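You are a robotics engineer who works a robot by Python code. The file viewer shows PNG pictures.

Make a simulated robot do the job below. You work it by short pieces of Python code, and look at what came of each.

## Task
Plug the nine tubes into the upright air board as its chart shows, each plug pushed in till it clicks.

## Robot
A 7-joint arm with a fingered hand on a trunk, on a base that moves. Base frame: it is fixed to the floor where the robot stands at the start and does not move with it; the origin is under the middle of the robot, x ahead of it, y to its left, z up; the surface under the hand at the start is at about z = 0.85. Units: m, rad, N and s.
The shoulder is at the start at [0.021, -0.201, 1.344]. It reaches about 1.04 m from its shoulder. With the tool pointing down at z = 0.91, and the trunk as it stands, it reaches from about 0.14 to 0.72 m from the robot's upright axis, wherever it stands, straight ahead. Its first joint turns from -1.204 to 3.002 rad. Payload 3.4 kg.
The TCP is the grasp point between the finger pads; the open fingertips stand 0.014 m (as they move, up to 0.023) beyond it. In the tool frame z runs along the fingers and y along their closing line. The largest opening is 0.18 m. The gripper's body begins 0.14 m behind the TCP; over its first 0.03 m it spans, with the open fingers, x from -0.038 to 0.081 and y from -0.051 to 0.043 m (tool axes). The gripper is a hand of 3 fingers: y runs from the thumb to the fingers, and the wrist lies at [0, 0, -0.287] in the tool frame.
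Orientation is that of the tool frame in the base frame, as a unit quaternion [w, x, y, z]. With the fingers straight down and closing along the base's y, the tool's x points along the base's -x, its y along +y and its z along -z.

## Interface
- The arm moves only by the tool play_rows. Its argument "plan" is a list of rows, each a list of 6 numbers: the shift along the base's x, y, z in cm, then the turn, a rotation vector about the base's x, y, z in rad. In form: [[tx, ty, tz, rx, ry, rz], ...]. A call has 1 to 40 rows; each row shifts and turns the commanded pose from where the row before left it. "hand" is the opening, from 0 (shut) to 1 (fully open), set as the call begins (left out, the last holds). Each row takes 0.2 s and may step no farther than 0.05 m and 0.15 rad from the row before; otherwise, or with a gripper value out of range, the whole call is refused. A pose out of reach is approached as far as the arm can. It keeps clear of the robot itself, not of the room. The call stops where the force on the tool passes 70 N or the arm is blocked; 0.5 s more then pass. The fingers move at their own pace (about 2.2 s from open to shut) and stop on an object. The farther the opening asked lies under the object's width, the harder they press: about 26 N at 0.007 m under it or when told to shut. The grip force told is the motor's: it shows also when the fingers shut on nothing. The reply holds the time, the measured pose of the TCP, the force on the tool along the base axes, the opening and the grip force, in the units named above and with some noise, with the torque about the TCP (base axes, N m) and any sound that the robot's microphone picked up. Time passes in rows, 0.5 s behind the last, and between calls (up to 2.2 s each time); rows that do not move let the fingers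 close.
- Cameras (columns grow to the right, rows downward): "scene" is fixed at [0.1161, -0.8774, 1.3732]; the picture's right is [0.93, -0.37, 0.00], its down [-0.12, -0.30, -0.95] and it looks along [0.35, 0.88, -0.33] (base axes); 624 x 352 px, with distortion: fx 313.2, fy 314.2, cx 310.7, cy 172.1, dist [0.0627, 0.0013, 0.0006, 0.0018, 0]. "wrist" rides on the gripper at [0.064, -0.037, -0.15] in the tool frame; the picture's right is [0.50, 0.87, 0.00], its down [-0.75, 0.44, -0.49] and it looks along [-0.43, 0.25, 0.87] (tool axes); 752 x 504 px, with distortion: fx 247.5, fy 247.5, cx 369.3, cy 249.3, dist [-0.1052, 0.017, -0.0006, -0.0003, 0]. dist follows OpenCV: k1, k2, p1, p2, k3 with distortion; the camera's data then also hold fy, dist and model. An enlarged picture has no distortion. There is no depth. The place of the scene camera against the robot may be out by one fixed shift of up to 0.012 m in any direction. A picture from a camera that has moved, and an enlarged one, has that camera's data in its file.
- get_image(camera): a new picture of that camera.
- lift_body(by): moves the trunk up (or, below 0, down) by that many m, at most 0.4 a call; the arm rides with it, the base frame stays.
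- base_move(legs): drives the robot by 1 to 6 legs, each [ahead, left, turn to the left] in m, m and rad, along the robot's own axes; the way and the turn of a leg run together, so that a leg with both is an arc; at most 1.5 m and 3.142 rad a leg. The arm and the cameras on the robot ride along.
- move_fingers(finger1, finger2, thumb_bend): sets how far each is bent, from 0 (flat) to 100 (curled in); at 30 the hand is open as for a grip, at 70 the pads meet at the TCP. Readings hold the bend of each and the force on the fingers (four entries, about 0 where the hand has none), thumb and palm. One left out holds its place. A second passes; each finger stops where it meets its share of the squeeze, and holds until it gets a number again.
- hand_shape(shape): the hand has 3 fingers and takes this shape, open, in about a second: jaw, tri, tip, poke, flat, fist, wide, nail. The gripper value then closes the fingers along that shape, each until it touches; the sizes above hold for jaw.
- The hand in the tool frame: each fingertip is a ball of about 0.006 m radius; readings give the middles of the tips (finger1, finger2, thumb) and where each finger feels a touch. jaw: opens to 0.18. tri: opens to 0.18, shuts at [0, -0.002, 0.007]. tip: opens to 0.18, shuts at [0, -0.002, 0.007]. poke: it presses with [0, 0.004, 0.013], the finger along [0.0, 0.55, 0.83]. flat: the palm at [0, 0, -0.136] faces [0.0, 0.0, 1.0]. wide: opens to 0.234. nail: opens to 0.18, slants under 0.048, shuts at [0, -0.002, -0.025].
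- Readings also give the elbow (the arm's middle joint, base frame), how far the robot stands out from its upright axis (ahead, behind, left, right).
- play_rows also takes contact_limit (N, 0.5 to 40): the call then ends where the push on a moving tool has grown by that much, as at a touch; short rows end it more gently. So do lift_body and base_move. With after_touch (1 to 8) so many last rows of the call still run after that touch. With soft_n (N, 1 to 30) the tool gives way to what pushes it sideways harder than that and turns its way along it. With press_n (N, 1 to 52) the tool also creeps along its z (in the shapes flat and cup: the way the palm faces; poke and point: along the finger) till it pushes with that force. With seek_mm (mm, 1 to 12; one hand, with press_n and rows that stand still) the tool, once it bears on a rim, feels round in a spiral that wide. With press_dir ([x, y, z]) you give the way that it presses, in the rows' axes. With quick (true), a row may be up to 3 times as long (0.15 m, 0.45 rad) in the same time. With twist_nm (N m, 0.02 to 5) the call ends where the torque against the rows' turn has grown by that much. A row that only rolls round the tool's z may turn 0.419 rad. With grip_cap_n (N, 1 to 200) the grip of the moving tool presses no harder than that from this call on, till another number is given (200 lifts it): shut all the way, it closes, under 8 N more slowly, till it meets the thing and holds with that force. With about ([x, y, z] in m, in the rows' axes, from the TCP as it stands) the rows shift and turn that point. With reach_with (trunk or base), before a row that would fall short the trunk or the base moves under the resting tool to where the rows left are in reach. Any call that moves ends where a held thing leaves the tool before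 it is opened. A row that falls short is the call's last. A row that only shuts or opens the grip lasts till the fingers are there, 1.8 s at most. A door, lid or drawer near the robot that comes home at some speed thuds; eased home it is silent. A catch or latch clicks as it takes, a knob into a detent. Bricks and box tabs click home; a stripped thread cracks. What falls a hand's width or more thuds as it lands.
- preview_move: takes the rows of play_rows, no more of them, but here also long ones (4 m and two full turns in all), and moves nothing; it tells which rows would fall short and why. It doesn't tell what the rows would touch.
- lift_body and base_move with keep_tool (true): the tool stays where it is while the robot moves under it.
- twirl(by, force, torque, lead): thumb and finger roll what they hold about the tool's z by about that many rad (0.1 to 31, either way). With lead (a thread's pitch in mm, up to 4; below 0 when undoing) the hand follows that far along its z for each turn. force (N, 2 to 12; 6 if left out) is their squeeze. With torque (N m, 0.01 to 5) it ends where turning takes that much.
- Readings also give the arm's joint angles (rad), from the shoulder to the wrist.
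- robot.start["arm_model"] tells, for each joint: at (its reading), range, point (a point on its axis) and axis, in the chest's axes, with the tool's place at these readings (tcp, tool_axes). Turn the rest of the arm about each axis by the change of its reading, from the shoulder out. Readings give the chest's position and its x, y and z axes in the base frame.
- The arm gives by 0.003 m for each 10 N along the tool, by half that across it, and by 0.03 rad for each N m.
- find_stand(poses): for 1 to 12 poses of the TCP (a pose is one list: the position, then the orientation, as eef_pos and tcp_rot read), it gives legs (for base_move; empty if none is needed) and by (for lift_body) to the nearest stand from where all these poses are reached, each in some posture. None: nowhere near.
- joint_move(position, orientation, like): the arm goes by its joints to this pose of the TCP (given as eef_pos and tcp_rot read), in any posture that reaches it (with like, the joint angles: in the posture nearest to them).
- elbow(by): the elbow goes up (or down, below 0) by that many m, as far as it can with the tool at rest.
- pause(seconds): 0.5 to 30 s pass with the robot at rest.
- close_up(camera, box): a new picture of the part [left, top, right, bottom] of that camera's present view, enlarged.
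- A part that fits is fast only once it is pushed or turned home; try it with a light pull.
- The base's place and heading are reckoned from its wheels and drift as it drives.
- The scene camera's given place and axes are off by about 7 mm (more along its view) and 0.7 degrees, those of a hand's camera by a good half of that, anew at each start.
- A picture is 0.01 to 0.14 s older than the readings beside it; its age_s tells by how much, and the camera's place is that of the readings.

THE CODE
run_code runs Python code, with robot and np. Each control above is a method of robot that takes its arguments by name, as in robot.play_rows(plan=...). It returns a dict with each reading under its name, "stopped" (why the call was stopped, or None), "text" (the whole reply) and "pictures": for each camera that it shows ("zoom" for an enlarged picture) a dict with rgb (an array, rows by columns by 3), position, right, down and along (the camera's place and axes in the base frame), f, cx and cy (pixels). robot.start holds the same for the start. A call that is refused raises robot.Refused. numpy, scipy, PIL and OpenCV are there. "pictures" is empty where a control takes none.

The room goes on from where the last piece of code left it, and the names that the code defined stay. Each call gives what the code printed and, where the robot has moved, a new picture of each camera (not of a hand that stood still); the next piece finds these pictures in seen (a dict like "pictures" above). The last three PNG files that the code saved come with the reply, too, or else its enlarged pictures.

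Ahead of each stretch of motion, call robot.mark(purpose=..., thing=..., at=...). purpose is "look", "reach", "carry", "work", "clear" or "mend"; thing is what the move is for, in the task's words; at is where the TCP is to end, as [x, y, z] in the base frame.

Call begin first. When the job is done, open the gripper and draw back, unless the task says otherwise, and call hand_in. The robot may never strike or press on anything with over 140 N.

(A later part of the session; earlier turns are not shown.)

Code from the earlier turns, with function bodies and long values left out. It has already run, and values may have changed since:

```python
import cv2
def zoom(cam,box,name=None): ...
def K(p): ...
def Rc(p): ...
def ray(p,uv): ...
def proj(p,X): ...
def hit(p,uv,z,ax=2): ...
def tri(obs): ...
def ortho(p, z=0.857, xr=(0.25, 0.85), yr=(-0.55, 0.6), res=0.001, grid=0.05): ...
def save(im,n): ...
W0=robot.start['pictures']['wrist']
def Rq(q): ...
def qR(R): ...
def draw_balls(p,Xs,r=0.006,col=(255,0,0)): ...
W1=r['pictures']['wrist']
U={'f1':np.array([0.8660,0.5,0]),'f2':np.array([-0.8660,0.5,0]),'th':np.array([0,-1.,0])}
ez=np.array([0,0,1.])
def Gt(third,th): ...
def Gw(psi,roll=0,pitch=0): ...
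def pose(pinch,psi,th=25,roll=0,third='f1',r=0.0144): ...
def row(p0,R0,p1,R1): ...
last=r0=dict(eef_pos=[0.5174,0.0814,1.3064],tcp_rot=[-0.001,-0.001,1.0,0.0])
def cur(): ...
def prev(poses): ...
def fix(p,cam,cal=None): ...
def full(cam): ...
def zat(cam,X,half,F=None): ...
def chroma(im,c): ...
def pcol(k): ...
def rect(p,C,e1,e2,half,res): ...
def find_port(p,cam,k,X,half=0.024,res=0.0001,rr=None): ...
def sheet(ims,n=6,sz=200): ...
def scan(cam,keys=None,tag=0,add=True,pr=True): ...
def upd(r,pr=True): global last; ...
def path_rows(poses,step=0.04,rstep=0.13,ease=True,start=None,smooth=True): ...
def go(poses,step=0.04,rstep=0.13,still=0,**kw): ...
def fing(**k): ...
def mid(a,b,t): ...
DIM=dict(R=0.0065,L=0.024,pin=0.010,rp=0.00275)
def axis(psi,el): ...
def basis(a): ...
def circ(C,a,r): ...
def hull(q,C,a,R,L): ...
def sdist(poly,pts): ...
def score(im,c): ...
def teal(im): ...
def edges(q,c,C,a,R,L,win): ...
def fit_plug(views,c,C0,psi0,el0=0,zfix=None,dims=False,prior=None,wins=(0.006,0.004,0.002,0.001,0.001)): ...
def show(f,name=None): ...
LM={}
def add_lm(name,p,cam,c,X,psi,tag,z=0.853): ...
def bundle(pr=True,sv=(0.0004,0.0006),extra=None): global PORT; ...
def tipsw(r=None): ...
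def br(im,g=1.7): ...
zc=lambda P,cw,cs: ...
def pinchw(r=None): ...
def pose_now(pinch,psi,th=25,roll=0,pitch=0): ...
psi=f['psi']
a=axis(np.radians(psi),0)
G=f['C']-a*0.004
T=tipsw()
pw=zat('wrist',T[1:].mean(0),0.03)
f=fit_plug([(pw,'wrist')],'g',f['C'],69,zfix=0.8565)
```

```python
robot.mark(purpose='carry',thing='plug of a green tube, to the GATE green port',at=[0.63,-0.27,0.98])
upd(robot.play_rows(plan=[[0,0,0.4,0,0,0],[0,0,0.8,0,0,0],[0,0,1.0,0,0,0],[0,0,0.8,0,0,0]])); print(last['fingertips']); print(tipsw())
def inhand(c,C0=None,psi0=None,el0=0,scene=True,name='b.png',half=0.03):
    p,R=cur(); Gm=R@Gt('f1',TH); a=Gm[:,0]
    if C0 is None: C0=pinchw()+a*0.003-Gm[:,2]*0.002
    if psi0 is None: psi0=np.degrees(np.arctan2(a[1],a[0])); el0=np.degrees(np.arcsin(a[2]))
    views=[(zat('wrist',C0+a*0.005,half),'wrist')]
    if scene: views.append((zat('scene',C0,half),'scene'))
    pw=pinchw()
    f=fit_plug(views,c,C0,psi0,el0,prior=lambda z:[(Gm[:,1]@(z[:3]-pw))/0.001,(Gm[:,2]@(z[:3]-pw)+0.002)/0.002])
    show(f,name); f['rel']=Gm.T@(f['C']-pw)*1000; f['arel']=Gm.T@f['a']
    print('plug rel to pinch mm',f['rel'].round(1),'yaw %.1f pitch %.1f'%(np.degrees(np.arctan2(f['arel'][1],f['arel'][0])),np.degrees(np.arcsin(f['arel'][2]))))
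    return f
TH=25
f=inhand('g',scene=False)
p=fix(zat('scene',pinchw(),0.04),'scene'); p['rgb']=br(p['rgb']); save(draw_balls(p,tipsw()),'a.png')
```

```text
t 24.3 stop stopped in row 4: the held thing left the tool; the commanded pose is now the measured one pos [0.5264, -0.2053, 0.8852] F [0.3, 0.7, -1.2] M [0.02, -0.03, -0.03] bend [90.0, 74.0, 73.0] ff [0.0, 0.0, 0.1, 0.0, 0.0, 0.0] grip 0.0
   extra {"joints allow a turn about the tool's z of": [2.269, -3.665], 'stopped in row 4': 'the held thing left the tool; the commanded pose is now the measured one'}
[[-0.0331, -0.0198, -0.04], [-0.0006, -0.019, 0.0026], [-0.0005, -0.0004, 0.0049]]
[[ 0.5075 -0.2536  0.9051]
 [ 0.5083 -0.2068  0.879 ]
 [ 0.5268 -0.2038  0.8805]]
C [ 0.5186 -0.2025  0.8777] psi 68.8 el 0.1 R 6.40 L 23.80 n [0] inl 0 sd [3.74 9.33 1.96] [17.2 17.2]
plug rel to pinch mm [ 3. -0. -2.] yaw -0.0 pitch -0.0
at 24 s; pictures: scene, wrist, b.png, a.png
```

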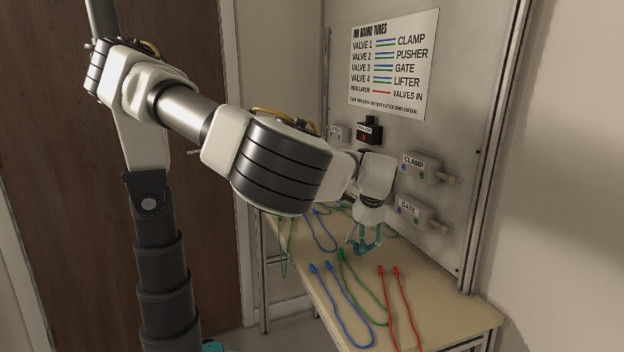

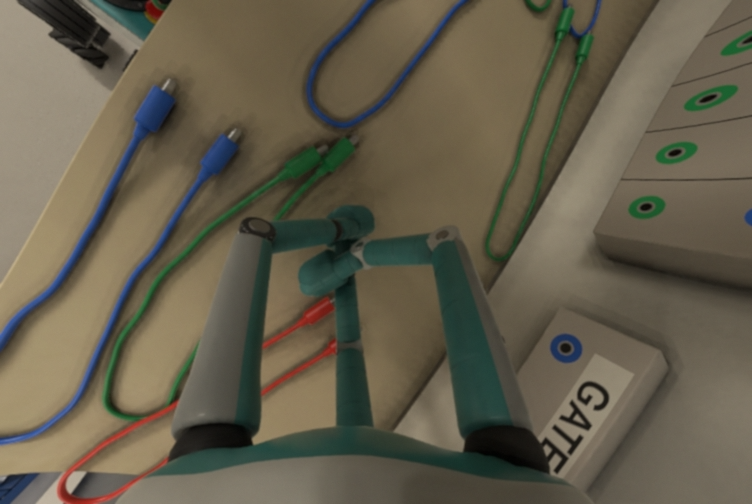

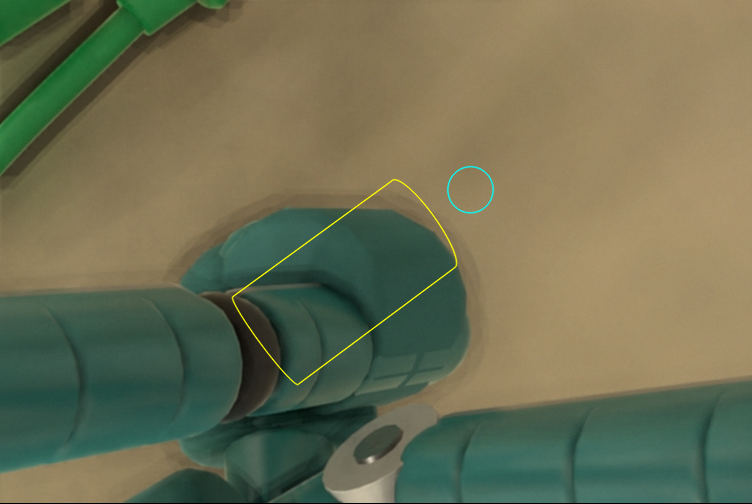

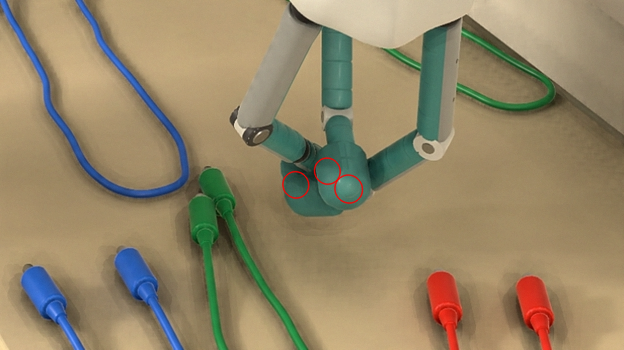

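```python
robot.mark(purpose='mend',thing='plug of a green tube',at=[0.49,-0.19,0.91])
upd(robot.play_rows(plan=[[0,0,1.0,0,0,0],[-0.5,0.3,1.5,0,0,0],[-0.5,0.3,1.0,0,0,0],[0,0,0,0,0,0],[0,0,0,0,0,0],[0,0,0,0,0,0]],hand=0.17)); print(last['fingertips'],last['finger_gap'],last['shape'])
T=tipsw()
p=fix(zat('scene',T.mean(0)+[0,0,0.02],0.06),'scene'); p['rgb']=br(p['rgb']); save(draw_balls(p,T),'a.png')
p=fix(zat('wrist',T.mean(0),0.045),'wrist'); p['rgb']=br(p['rgb']); save(draw_balls(p,T),'b.png')
```

```text
t 25.6 stop None pos [0.5148, -0.2005, 0.9205] F [0.14, -0.08, 0.18] M [0.01, -0.01, 0.0] bend [63.0, 63.0, 63.0] ff [0.0, 0.0, 0.1, 0.1, 0.1, 0.0] grip 0.0
   extra {"joints allow a turn about the tool's z of": [2.269, -3.665]}
[[0.018, 0.0111, 0.0073], [-0.0191, 0.0098, 0.0073], [0.0, -0.0215, 0.0074]] 0.0322 jaw
at 26 s; pictures: scene, wrist, a.png, b.png
```

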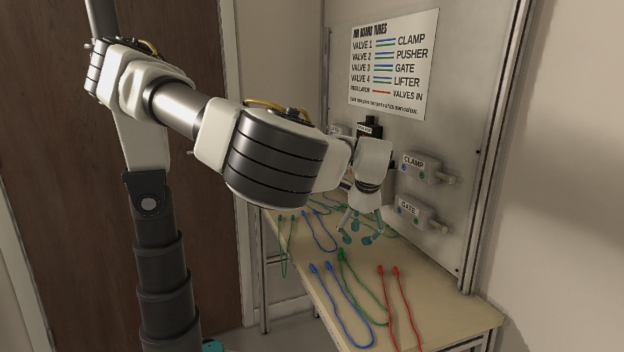

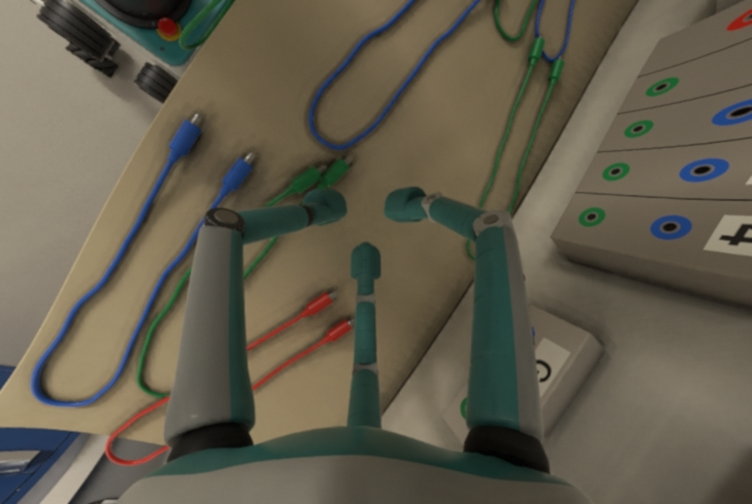

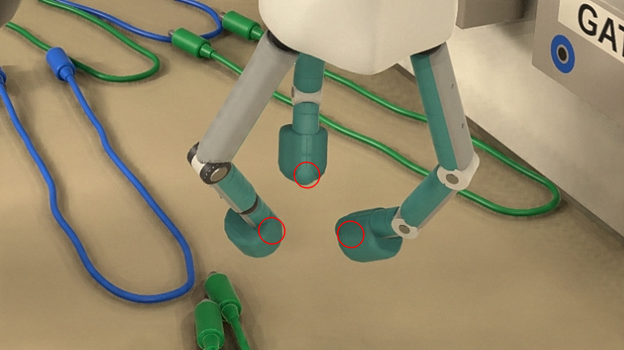

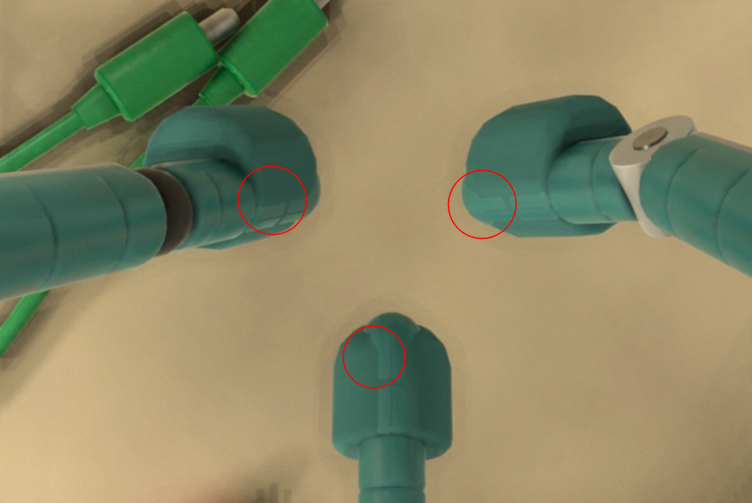

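```python
def Gt(third,th,sgn=-1):
    u=U[third]*sgn; t=np.radians(th); a=u*np.cos(t)+ez*np.sin(t); w=u*np.sin(t)-ez*np.cos(t)
    return np.stack([a,np.cross(w,a),w],1)
def interp_poses(seq):
    out=[]
    for (X0,p0,t0),(X1,p1,t1) in zip(seq[:-1],seq[1:]):
        n=max(1,int(abs(p1-p0)//60)+1)
        for i in range(1,n+1): out.append(pose(np.array(X0)+(np.array(X1)-X0)*i/n,p0+(p1-p0)*i/n,th=t0+(t1-t0)*i/n,third=THIRD))
    return out
for THIRD,th,p0,t0 in [('f1',35,-111,-25),('th',47,9,0)]:
    print(THIRD)
    for X,psi in [((0.39,0.445),90),((0.456,0.308),103),((0.376,0.098),67),((0.466,0.10),83),((0.379,-0.214),91),((0.423,-0.216),86),((0.54,-0.289),65),((0.48,-0.19),80),((0.5,-0.2),-90),((0.5,0.0),120),((0.635,-0.27),0),((0.635,0.27),0)]:
        z=0.858 if X[0]<0.6 else 0.973
        r=prev(interp_poses([((0.5,-0.2,0.95),p0,t0),((X[0],X[1],z+0.08),psi,th),((X[0],X[1],z),psi,th)])); print('  ',X,psi,r['text'].split('\n')[0][:170])
```

```text
f1
   (0.39, 0.445) 90 every row is in reach
   (0.456, 0.308) 103 every row is in reach
   (0.376, 0.098) 67 every row is in reach
   (0.466, 0.1) 83 every row is in reach
   (0.379, -0.214) 91 would fall short: row 4, 5 (row 4: joint 7 at its end (1 is at the shoulder); short by 0.001 m and 0.052 rad; another posture of the arm reaches the last pose; with reach
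   (0.423, -0.216) 86 would fall short: row 5 (row 5: joint 7 at its end (1 is at the shoulder); short by 0.027 m and 0.0 rad; another posture of the arm reaches the last pose; with reach_with
   (0.54, -0.289) 65 every row is in reach
   (0.48, -0.19) 80 every row is in reach
   (0.5, -0.2) -90 every row is in reach
   (0.5, 0.0) 120 would fall short: row 4, 5 (row 4: joint 7 at its end (1 is at the shoulder); short by 0.01 m and 0.175 rad; another posture of the arm reaches the last pose; with reach_
   (0.635, -0.27) 0 every row is in reach
   (0.635, 0.27) 0 every row is in reach
th
   (0.39, 0.445) 90 every row is in reach
   (0.456, 0.308) 103 every row is in reach
   (0.376, 0.098) 67 every row is in reach
   (0.466, 0.1) 83 every row is in reach
   (0.379, -0.214) 91 every row is in reach
   (0.423, -0.216) 86 every row is in reach
   (0.54, -0.289) 65 every row is in reach
   (0.48, -0.19) 80 every row is in reach
   (0.5, -0.2) -90 would fall short: row 2, 3 (row 2: joint 6, 7 at its end (1 is at the shoulder); short by 0.001 m and 0.105 rad; another posture of the arm reaches the last pose; with re
   (0.5, 0.0) 120 every row is in reach
   (0.635, -0.27) 0 every row is in reach
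   (0.635, 0.27) 0 every row is in reach
at 26 s; pictures: scene, wrist
```

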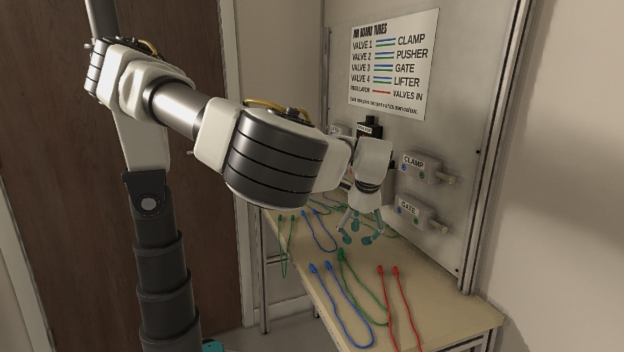

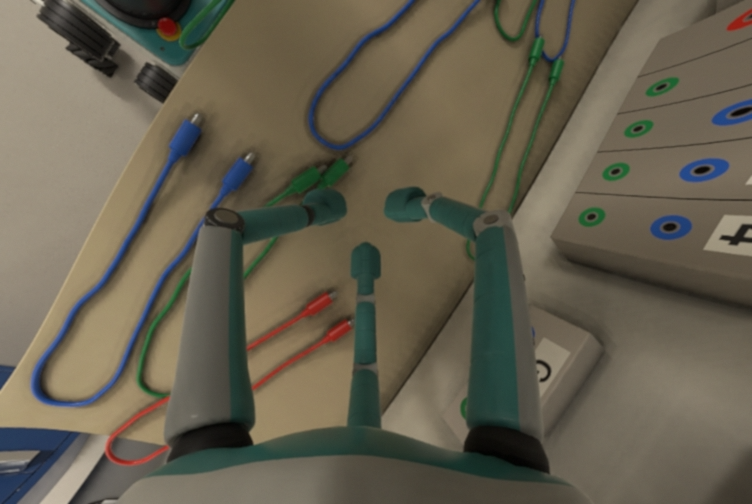

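```python
def top(cam,C,half=0.06,z=0.8565,name='a.png',res=None):
    p=fix(zat(cam,[C[0],C[1],z],half*1.1),cam); p['rgb']=br(p['rgb'],1.5)
    im=ortho(p,z=z,xr=(C[0]-half,C[0]+half),yr=(C[1]-half*1.3,C[1]+half*1.3),res=res or half/300,grid=0.01 if half<0.08 else 0.05)
    if name: save(im,name)
    return im
top('wrist',[0.48,-0.2],0.06); top('scene',[0.48,-0.2],0.06,name='b.png');
```

```text
at 26 s; pictures: a.png, b.png
```

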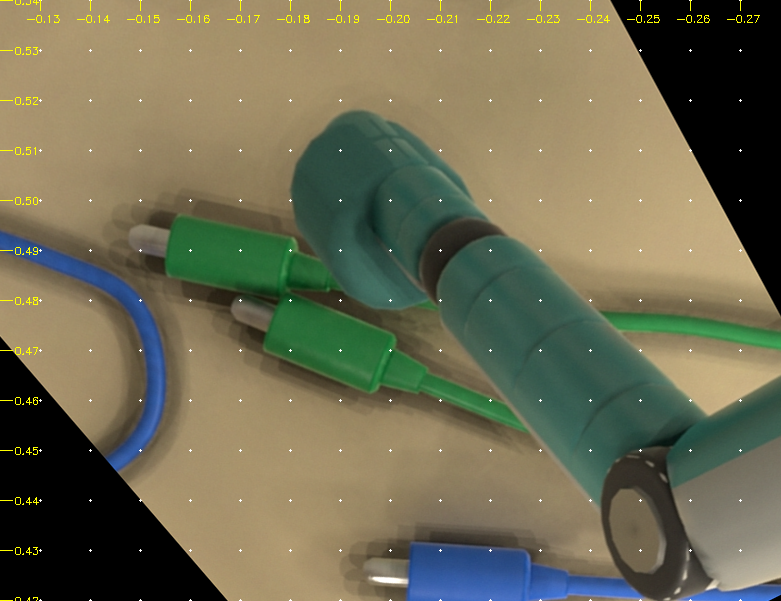

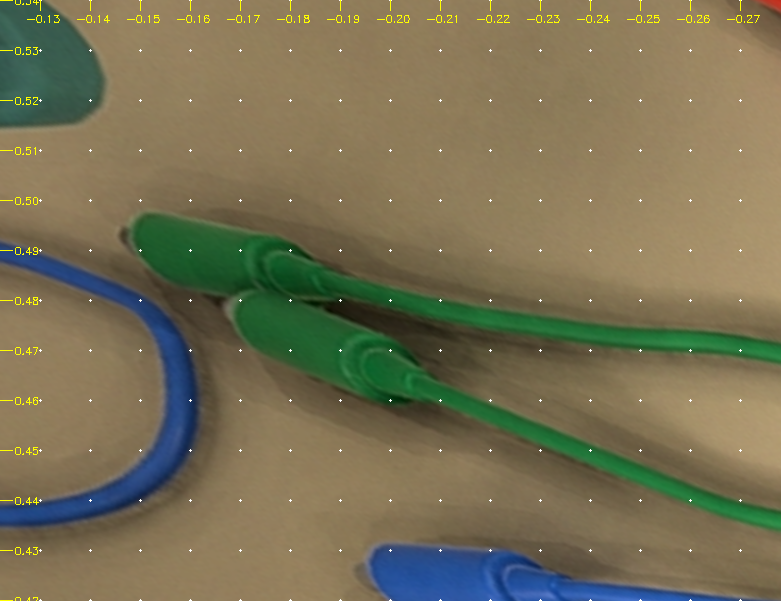

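```python
TH=45; THIRD='th'
def pose(pinch,psi,th=None,roll=0,pitch=0,c=None):
    R=Gw(psi,roll,pitch)@Gt('th',TH if th is None else th).T
    c=np.array([0,0.0072,0.007]) if c is None else c
    return np.array(pinch,float)-R@c,R
def pinchw(r=None): return tipsw(r)[:2].mean(0)
X=LM['G2b']
robot.mark(purpose='reach',thing='plug of a green tube',at=[0.417,0.08,0.865])
fing(thumb_bend=100,finger1=63,finger2=63)
h=pose([X[0]-0.003,X[1]-0.006,0.895],66)
m=mid(cur(),h,0.5); m=(m[0]+[0,0,0.04],m[1])
go([m,h],still=1); print(last['fingertips'],last['elbow'])
o,im=scan('wrist',tag=4); save(im,'c.png')
T=tipsw()
p=fix(zat('scene',T.mean(0)+[0,0,0.0],0.08),'scene'); p['rgb']=br(p['rgb']); save(draw_balls(p,T),'a.png')
p=fix(zat('wrist',T[:2].mean(0),0.045),'wrist'); p['rgb']=br(p['rgb']); save(draw_balls(p,T),'b.png')
```

```text
t 27.0 stop None pos [0.5148, -0.2005, 0.9204] F [-0.18, -0.22, 0.04] M [-0.01, 0.0, 0.01] bend [63.0, 63.0, 100.0] ff [0.0, 0.0, 0.1, 0.1, 0.1, 0.1] grip 0.1
t 29.5 stop None pos [0.4102, 0.0671, 0.8959] F [0.2, -0.2, -0.3] M [0.01, -0.03, 0.02] bend [63.0, 63.0, 100.0] ff [0.1, 0.0, 0.0, 0.1, 0.0, 0.0] grip 0.1
   extra {"joints allow a turn about the tool's z of": [3.665, -4.887]}
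   err mm [0.1 1.7 1. ] deg [ 0.12  0.08 -0.08] q [0.845, 0.829, -1.691, 2.265, 0.344, -0.714, 0.6]
[[0.0187, 0.0106, 0.0078], [-0.02, 0.0113, 0.0073], [0.0, 0.0543, -0.0382]] [0.2291, -0.4646, 1.1522]
IN [0.  0.9 0.4] 9.37 1.0
Pb [0.  0.7 1. ] 9.29 1.0
Pg [0.  0.7 0.8] 9.24 1.0
at 29 s; pictures: scene, wrist, c.png, a.png, b.png
```

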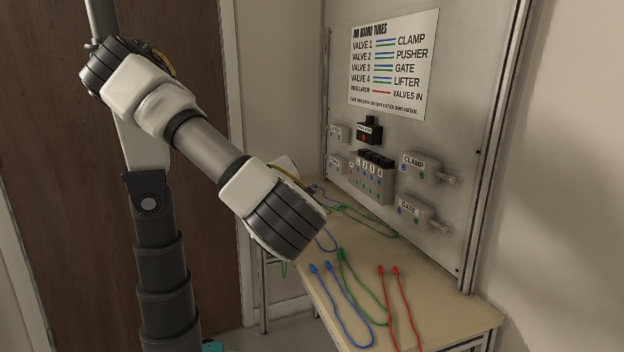

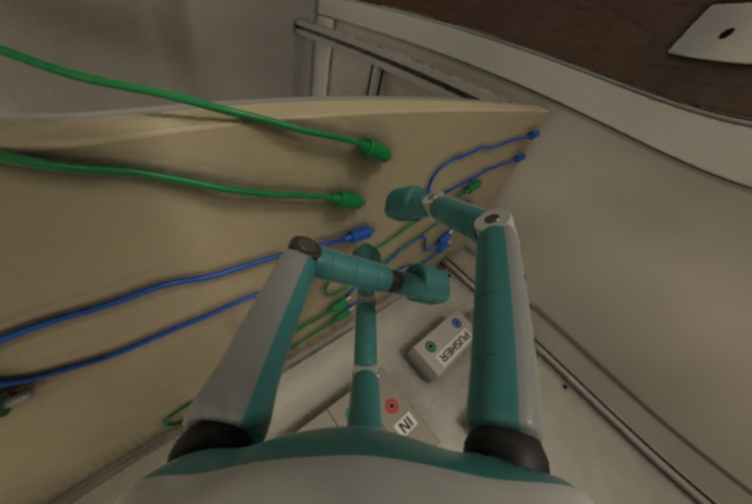

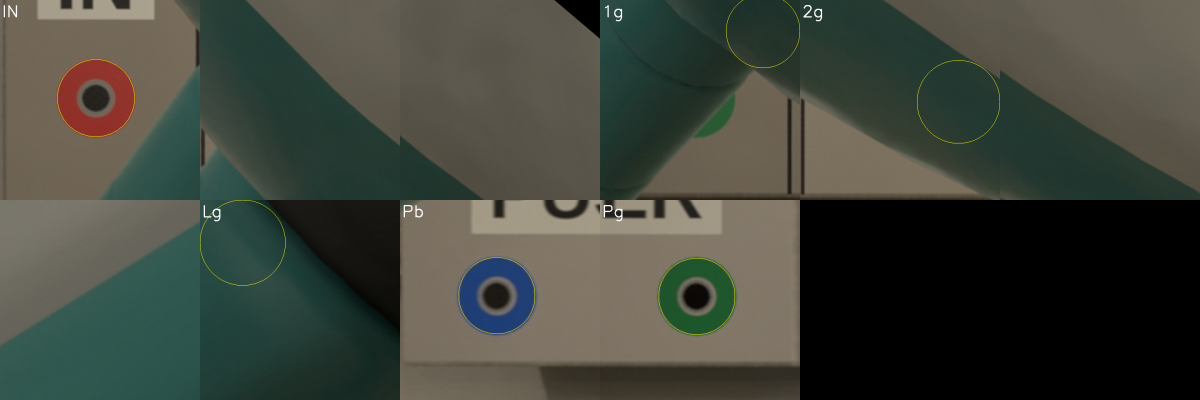

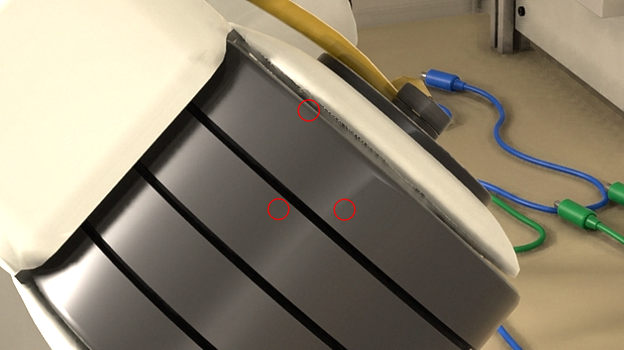

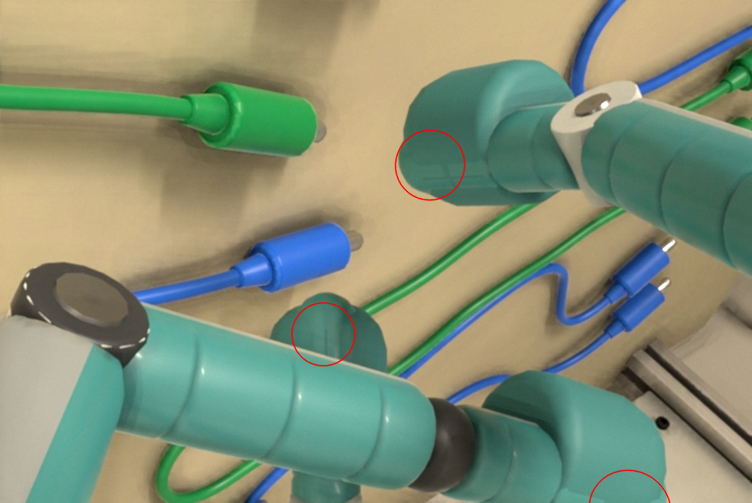

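```python
MNT=[]
def mount_from(r):
    p=r['pictures']['wrist']; R=Rq(r['tcp_rot']); MNT.append((R.T@(p['position']-np.array(r['eef_pos'])),R.T@Rc(p).T))
mount_from(robot.start); mount_from(last)
print([m[0] for m in MNT])
def mount():
    t=np.mean([m[0] for m in MNT],0); u,_,vt=np.linalg.svd(np.mean([m[1] for m in MNT],0)); return t,u@vt
def cur(F=None):
    F=F or full('wrist'); t,M=mount(); R=Rc(F).T@M.T; return np.array(F['position'])-R@t,R
def tipsw(r=None):
    p,R=cur(); return p+np.array((r or last)['fingertips'])@R.T
def pinchw(r=None): return tipsw(r)[:2].mean(0)
print(cur()[0],last['eef_pos'])
_upd=upd
def upd(r,pr=True):
    if r.get('pictures',{}).get('wrist') is not None and len(MNT)<60: mount_from(r)
    r.pop("joints allow a turn about the tool's z of",None)
    return _upd(r,pr)
def pose_now(pinch,psi,th=None,roll=0,pitch=0): return pose(pinch,psi,th,roll,pitch,c=np.array(last['fingertips'])[:2].mean(0))
def lying(c,X,psi,name='b.png'):
    X=np.array([X[0],X[1],0.8565]); f=fit_plug([(zat('wrist',X,0.03),'wrist')],c,X,psi,zfix=0.8565); show(f,name)
    print('pinch rel to plug',(Gw(f['psi']).T@(pinchw()-f['C'])*1000).round(1)); return f
f=lying('g',LM['G2b'],66)
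fing(finger1=65,finger2=65); print(last['fingertips'])
psi=f['psi']; a=axis(np.radians(psi),0); G=f['C']-a*0.002; G[2]=0.862
go([pose_now(G,psi)],step=0.02,still=1)
f=lying('g',f['C'],psi)
```

```text
Traceback (most recent call last):
  File "code33", line 5, in <module>
    mount_from(robot.start); mount_from(last)
                             ~~~~~~~~~~^^^^^^
  File "code33", line 4, in mount_from
    p=r['pictures']['wrist']; R=Rq(r['tcp_rot']); MNT.append((R.T@(p['position']-np.array(r['eef_pos'])),R.T@Rc(p).T))
      ~~~~~~~~~~~~~^^^^^^^^^
KeyError: 'wrist'
at 29 s; pictures: none, as the robot has not moved
```

```python
sa,ca=0.4915,np.sqrt(1-0.4915**2); ur=np.array([0.8660254,-0.5,0])
MT=np.array([0.0638,-0.0368,-0.1494]); MM=np.stack([[0.5,0.8660254,0],-ur*ca-ez*sa,-ur*sa+ez*ca],1)
def cur(F=None):
    F=F or full('wrist'); R=Rc(F).T@MM.T; return np.array(F['position'])-R@MT,R
def tipsw(r=None):
    p,R=cur(); return p+np.array((r or last)['fingertips'])@R.T
def pinchw(r=None): return tipsw(r)[:2].mean(0)
print(cur(W0)[0],qR(cur(W0)[1]),cur(W1)[0],qR(cur(W1)[1])); print(cur()[0],last['eef_pos'],qR(cur()[1]),last['tcp_rot'])
_upd=upd
def upd(r,pr=True):
    r.pop("joints allow a turn about the tool's z of",None)
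    return _upd(r,pr)
def pose_now(pinch,psi,th=None,roll=0,pitch=0): return pose(pinch,psi,th,roll,pitch,c=np.array(last['fingertips'])[:2].mean(0))
def lying(c,X,psi,name='b.png'):
    X=np.array([X[0],X[1],0.8565]); f=fit_plug([(zat('wrist',X,0.03),'wrist')],c,X,psi,zfix=0.8565); show(f,name)
    print('pinch rel to plug',(Gw(f['psi']).T@(pinchw()-f['C'])*1000).round(1)); return f
f=lying('g',LM['G2b'],66)
fing(finger1=65,finger2=65); print(last['fingertips'],cur()[0])
psi=f['psi']; a=axis(np.radians(psi),0); G=f['C']-a*0.002; G[2]=0.863
go([pose_now(G,psi)],step=0.02,still=1)
f=lying('g',f['C'],psi)
```

```text
[0.5176 0.0798 1.3058] [-0.00043521815663345124, -0.0001565879348128974, 0.9999997738008198, 0.000488327435147346] [0.5175 0.0816 1.3065] [-0.0005130962727500335, -4.681719576037738e-06, 0.9999992024403447, 0.0011540489465817565]
[0.4108 0.0662 0.8955] [0.4102, 0.0671, 0.8959] [0.07986906564495669, 0.19287709521569324, 0.9031913188973375, 0.3750530628626382] [0.079, 0.193, 0.903, 0.375]
C [0.4166 0.082  0.8565] psi 66.2 el -0.0 R 6.38 L 23.80 n [107] inl 60 sd [0.05 0.07 0.02] [0.2 0.1]
pinch rel to plug [-3.8 -1.8 41.4]
t 30.3 stop None pos [0.4102, 0.0667, 0.8958] F [-0.14, 0.11, -0.01] M [0.0, -0.03, 0.03] bend [65.0, 65.0, 100.0] ff [0.1, 0.0, 0.0, 0.0, 0.0, 0.1] grip 0.1
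[[0.0154, 0.0091, 0.0069], [-0.0159, 0.0085, 0.0081], [0.0, 0.0543, -0.0382]] [0.4108 0.0658 0.8954]
t 31.4 stop None pos [0.4085, 0.0694, 0.8622] F [-0.3, 0.6, 0.0] M [-0.03, 0.01, 0.01] bend [65.0, 65.0, 100.0] ff [0.0, 0.0, 0.0, 0.1, 0.0, 0.0] grip 0.0
   err mm [-0.6  0.5  1. ] deg [ 0.11  0.18 -0.28] q [0.784, 0.799, -1.688, 2.183, 0.295, -0.665, 0.592]
C [0.4168 0.083  0.8565] psi 64.5 el -0.1 R 6.39 L 23.80 n [87] inl 55 sd [0.08 0.1  0.02] [0.3 0.1]
pinch rel to plug [-2.8  0.3  7.5]
at 31 s; pictures: scene, wrist, b.png
```

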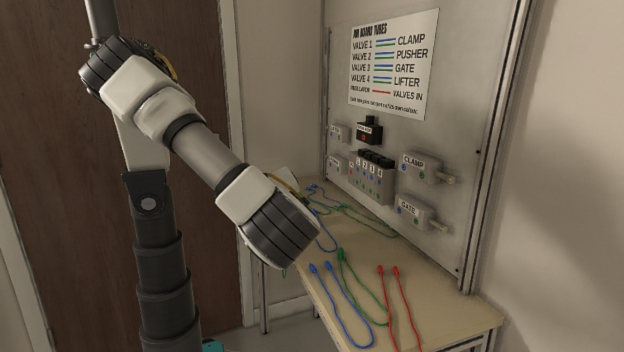

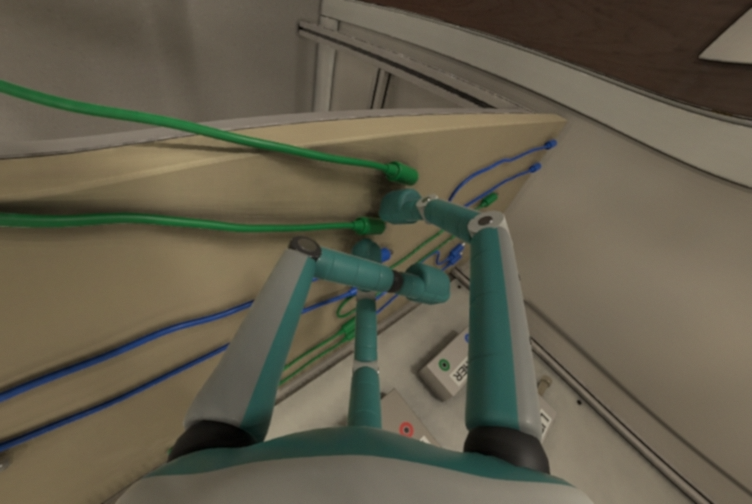

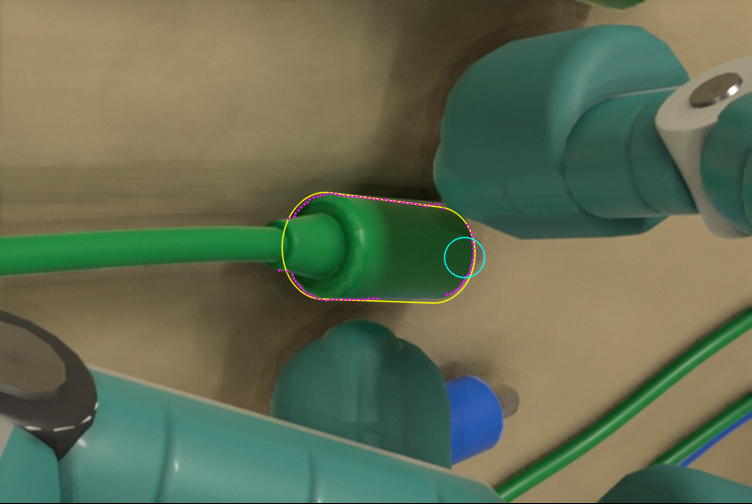

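```python
def hull(q,C,a,R,L):
    uv=proj(q,np.vstack([circ(C+a*L/2,a,R-0.0003),circ(C+a*(L/2-0.0003),a,R),circ(C-a*(L/2-0.0012),a,R),circ(C-a*L/2,a,R-0.0012)]))
    idx=cv2.convexHull(uv.astype(np.float32),returnPoints=False)[:,0]; return uv[idx]
DIM.update(R=0.0064,L=0.024)
r=upd(robot.play_rows(plan=[[0,0,-0.2,0,0,0]]*2+[[0,0,-0.06,0,0,0]]*9,contact_limit=1.5)); print(last['fingertips']); print(tipsw())
f=lying('g',f['C'],66)
```

```text
t 33.7 stop stopped in row 9: the force on the tool changed by as much as was asked; the commanded pose now lies on the row's line, as far along as the tool got pos [0.4109, 0.0701, 0.8563] F [-0.8, -0.3, 2.9] M [0.04, -0.02, 0.01] bend [65.0, 65.0, 100.0] ff [1.9, 0.9, 0.0, 0.0, 0.0, 0.0] grip 1.9
   extra {'touch': [[0.0167, 0.005, 0.0144], [-0.0175, 0.0048, 0.0145], None], 'stopped in row 9': "the force on the tool changed by as much as was asked; the commanded pose now lies on the row's line, as far along as the tool got"}
[[0.0151, 0.0092, 0.0085], [-0.0157, 0.0089, 0.0085], [0.0, 0.0543, -0.0382]]
[[0.4037 0.0878 0.8577]
 [0.4317 0.075  0.8574]
 [0.4169 0.0802 0.9226]]
C [0.4175 0.0817 0.8565] psi 65.7 el -0.1 R 6.39 L 24.00 n [85] inl 72 sd [0.06 0.07 0.02] [0.3 0.1]
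pinch rel to plug [-0.2 -0.4  1.1]
at 34 s; pictures: scene, wrist, b.png
```

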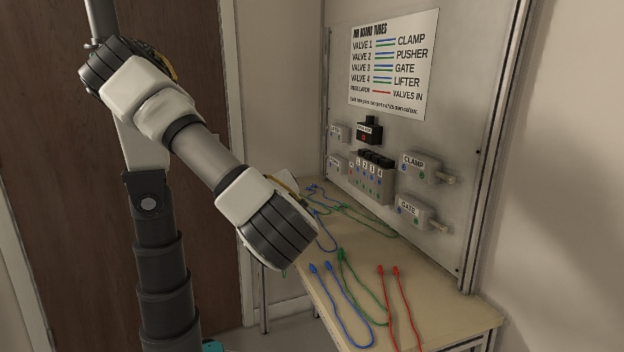

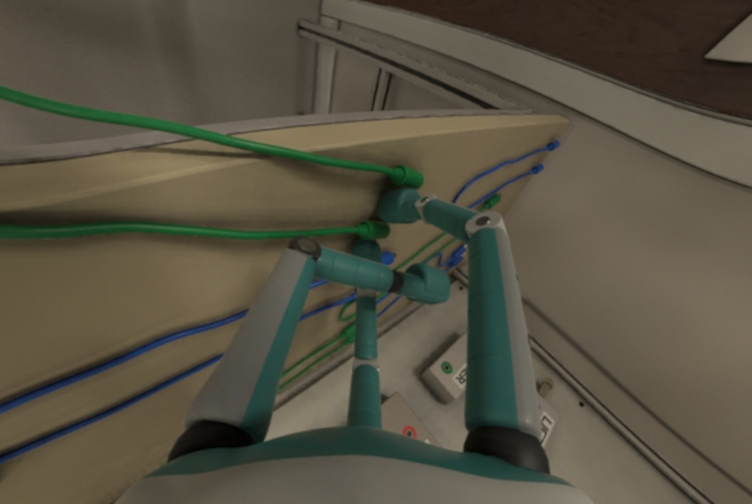

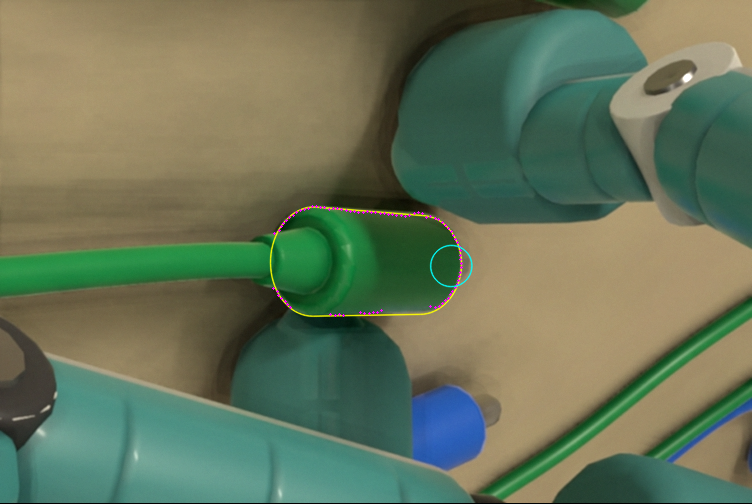

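```python
a=axis(np.radians(66),0)
upd(robot.play_rows(plan=[[*(-a[:2]*0.1),0.2,0,0,0]],grip_cap_n=5)); print(last['fingertips']); print(tipsw())
if max(last['finger forces'])<0.4:
    fing(finger1=68,finger2=68); print(last['fingertips']); print(tipsw())
f=lying('g',f['C'],66)
```

```text
t 34.6 stop stopped in row 1: the held thing left the tool; the commanded pose is now the measured one pos [0.4109, 0.0693, 0.8574] F [0.3, -0.3, 0.0] M [0.0, 0.01, 0.01] bend [65.0, 65.0, 100.0] ff [0.1, 0.0, 0.0, 0.0, 0.0, 0.0] grip 0.0
   extra {'stopped in row 1': 'the held thing left the tool; the commanded pose is now the measured one'}
[[0.0157, 0.0098, 0.0075], [-0.0154, 0.0084, 0.0058], [0.0, 0.0543, -0.0382]]
[[0.4019 0.0866 0.8595]
 [0.4294 0.0719 0.8596]
 [0.4161 0.0793 0.9232]]
t 35.8 stop None pos [0.4129, 0.0701, 0.8589] F [0.28, 0.26, 1.45] M [0.04, 0.0, 0.02] bend [67.0, 67.0, 100.0] ff [3.8, 2.7, 0.0, 0.0, 0.0, 0.0] grip 3.5
   extra {'touch': [[0.0102, 0.0042, 0.0123], [-0.0096, 0.0048, 0.0108], None]}
[[0.0108, 0.0077, 0.0078], [-0.0119, 0.007, 0.0081], [0.0, 0.0543, -0.0382]]
[[0.4052 0.0833 0.8591]
 [0.4258 0.0737 0.8584]
 [0.4152 0.0789 0.9246]]
C [0.4142 0.0811 0.8565] psi 63.1 el -0.1 R 6.39 L 24.00 n [47] inl 36 sd [0.09 0.08 0.02] [0.5 0.1]
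pinch rel to plug [-2.  -2.7  2.3]
at 36 s; pictures: scene, wrist, b.png
```

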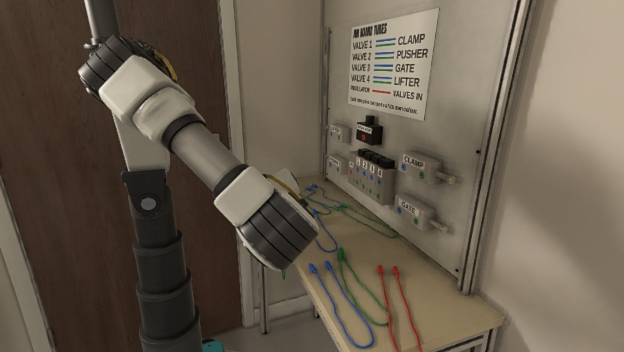

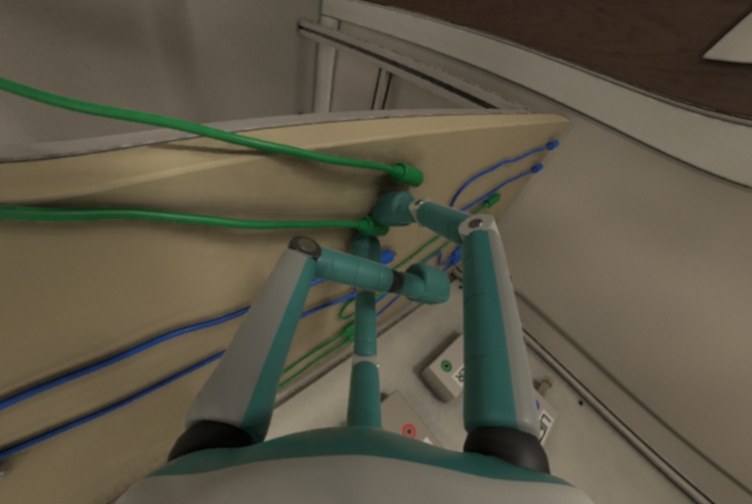

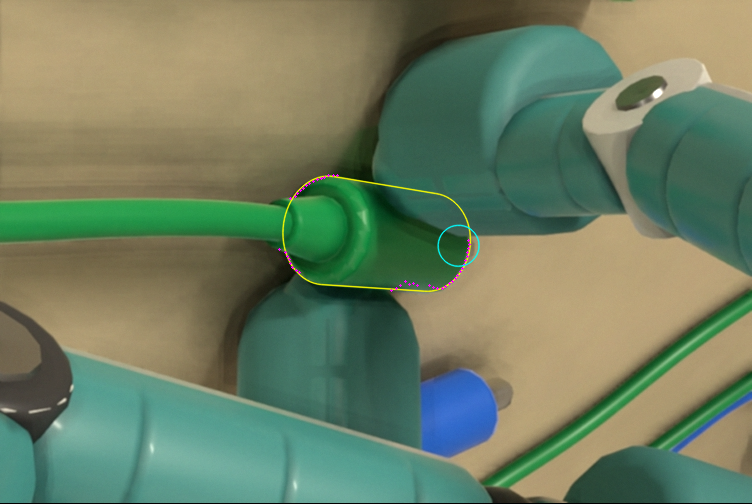

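```python
robot.mark(purpose='carry',thing='plug of a green tube, to the green port of valve 3',at=[0.62,-0.045,0.975])
upd(robot.play_rows(plan=[[0,0,0.2,0,0,0],[0,0,0.4,0,0,0],[0,0,0.7,0,0,0],[0,0,0.7,0,0,0],[0,0,0,0,0,0]])); print(last['fingertips']); print(tipsw())
def inhand(c,C0=None,psi0=None,el0=0,scene=True,name='b.png',half=0.03,sig=(0.001,0.002)):
    p,R=cur(); Gm=R@Gt('th',TH); a=Gm[:,0]; pw=pinchw()
    if C0 is None: C0=pw+a*0.002-Gm[:,2]*0.002
    if psi0 is None: psi0=np.degrees(np.arctan2(a[1],a[0])); el0=np.degrees(np.arcsin(a[2]))
    views=[(zat('wrist',C0+a*0.005,half),'wrist')]
    if scene: views.append((zat('scene',C0,half),'scene'))
    f=fit_plug(views,c,C0,psi0,el0,prior=lambda z:[(Gm[:,1]@(z[:3]-pw))/sig[0],(Gm[:,2]@(z[:3]-pw)+0.001)/sig[1]])
    show(f,name); f['rel']=Gm.T@(f['C']-pw)*1000; f['arel']=Gm.T@f['a']; f['views']=views
    print('plug rel to pinch mm',f['rel'].round(1),'yaw %.1f pitch %.1f'%(np.degrees(np.arctan2(f['arel'][1],f['arel'][0])),np.degrees(np.arcsin(f['arel'][2]))))
    return f
f=inhand('g',scene=False)
```

```text
t 37.8 stop None pos [0.4113, 0.068, 0.8775] F [0.6, -0.6, -0.7] M [-0.01, 0.0, 0.01] bend [67.0, 67.0, 100.0] ff [1.0, 1.0, 0.1, 0.1, 0.0, 0.0] grip 0.7
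   extra {'touch': [[0.0074, 0.0047, 0.0079], [-0.0058, 0.0053, 0.008], None]}
[[0.0119, 0.0048, 0.0072], [-0.011, 0.0062, 0.0078], [0.0, 0.0543, -0.0382]]
[[0.4041 0.0815 0.8764]
 [0.4256 0.0734 0.8769]
 [0.4163 0.0792 0.9435]]
C [0.4167 0.0828 0.8728] psi 70.1 el 3.4 R 6.40 L 24.00 n [62] inl 59 sd [0.81 0.72 0.63] [0.6 1. ]
plug rel to pinch mm [ 5.6  0.6 -3.8] yaw 4.2 pitch 3.4
at 38 s; pictures: scene, wrist, b.png
```

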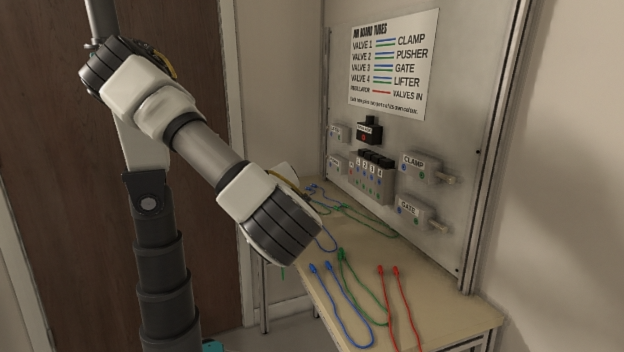

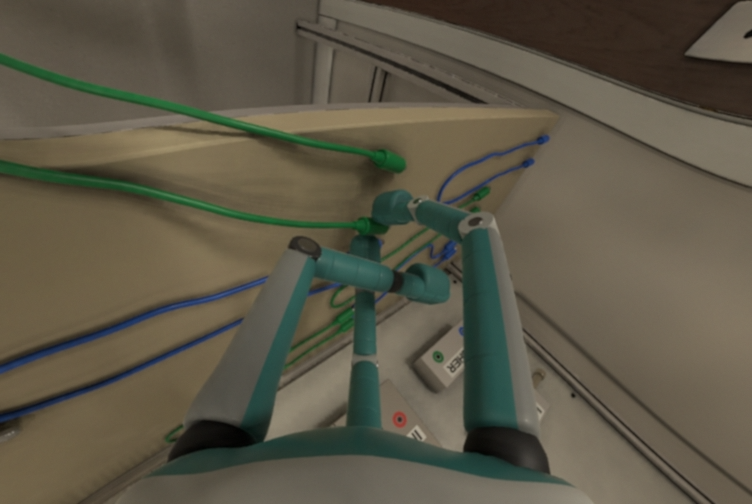

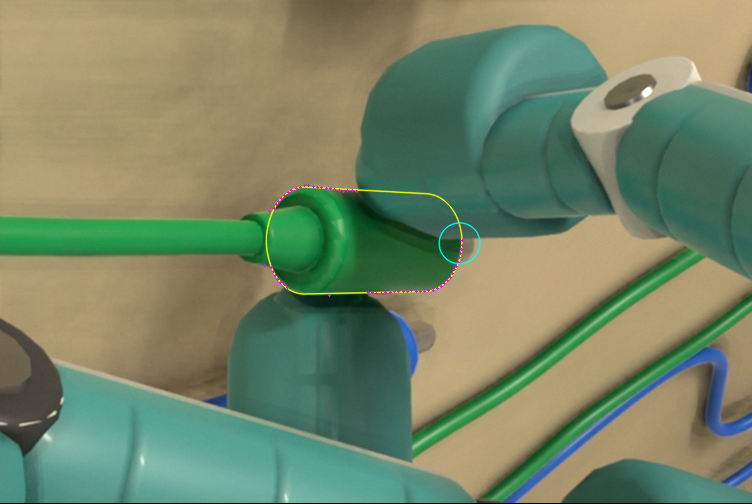

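```python
fing(finger1=69,finger2=69); print(last['fingertips'])
f=inhand('g',scene=False)
```

```text
t 39.0 stop None pos [0.4114, 0.0682, 0.8774] F [-0.16, -0.12, -0.1] M [0.03, 0.0, 0.03] bend [66.0, 67.0, 100.0] ff [2.3, 2.3, 0.0, 0.0, 0.1, 0.1] grip 2.2
   extra {'touch': [[0.0071, 0.0068, 0.0089], [-0.0061, 0.0071, 0.0093], None]}
[[0.0112, 0.0082, 0.009], [-0.0118, 0.0066, 0.0082], [0.0, 0.0543, -0.0382]]
C [0.4185 0.0854 0.873 ] psi 62.2 el 5.0 R 6.40 L 24.00 n [62] inl 59 sd [0.84 0.76 0.64] [0.4 1. ]
plug rel to pinch mm [ 6.4  0.7 -4.2] yaw -3.7 pitch 5.0
at 39 s; pictures: scene, wrist, b.png
```

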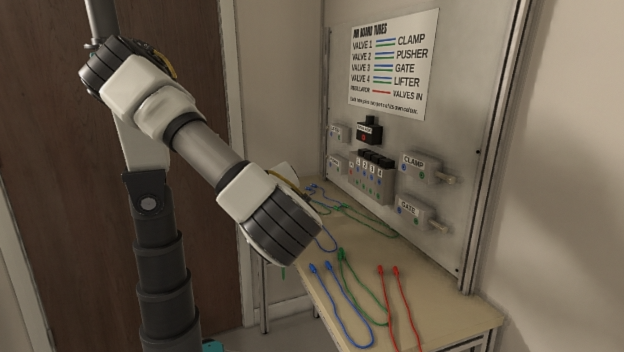

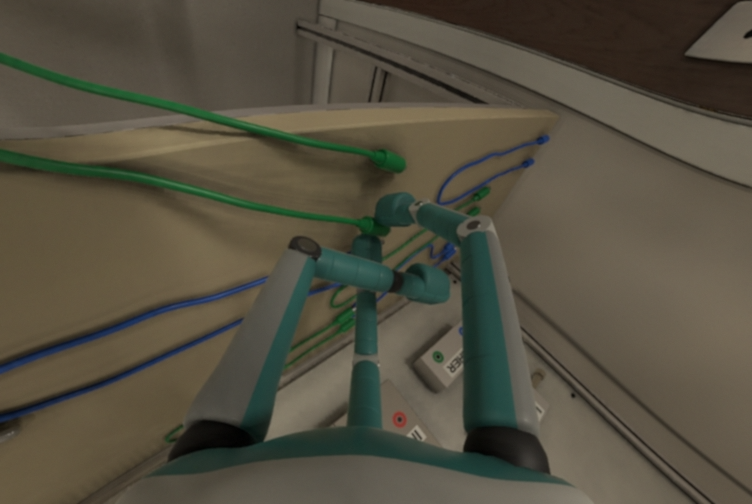

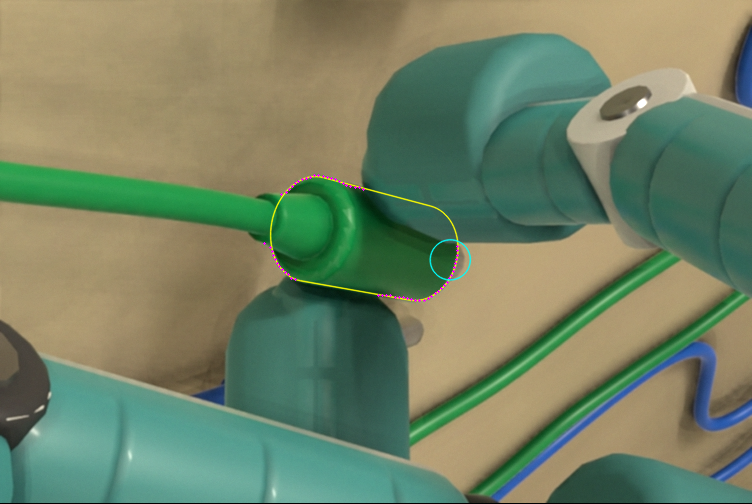

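```python
upd(robot.play_rows(plan=[[0,0,0.3,0,0,0],[0,0,0.6,0,0,0],[0,0,0.6,0,0,0],[0,0,0.3,0,0,0]],grip_cap_n=12)); print(last['fingertips'])
if max(last['finger forces'])<4:
    fing(finger1=70,finger2=70); print(last['fingertips'])
f=inhand('g',scene=False)
```

```text
t 40.2 stop None pos [0.411, 0.0678, 0.8933] F [1.2, 0.6, -0.3] M [0.0, 0.01, 0.0] bend [68.0, 68.0, 100.0] ff [6.1, 6.3, 0.0, 0.0, 0.0, 0.0] grip 6.5
   extra {'touch': [[0.0069, 0.0033, 0.0081], [-0.0063, 0.0037, 0.0079], None]}
[[0.0121, 0.0042, 0.0082], [-0.0095, 0.005, 0.0072], [0.0, 0.0543, -0.0382]]
C [0.4146 0.0807 0.8889] psi 68.1 el 3.3 R 6.40 L 24.00 n [54] inl 51 sd [0.96 0.86 0.76] [0.6 1.1]
plug rel to pinch mm [ 4.4 -0.9 -4.2] yaw 2.2 pitch 3.3
at 41 s; pictures: scene, wrist, b.png
```

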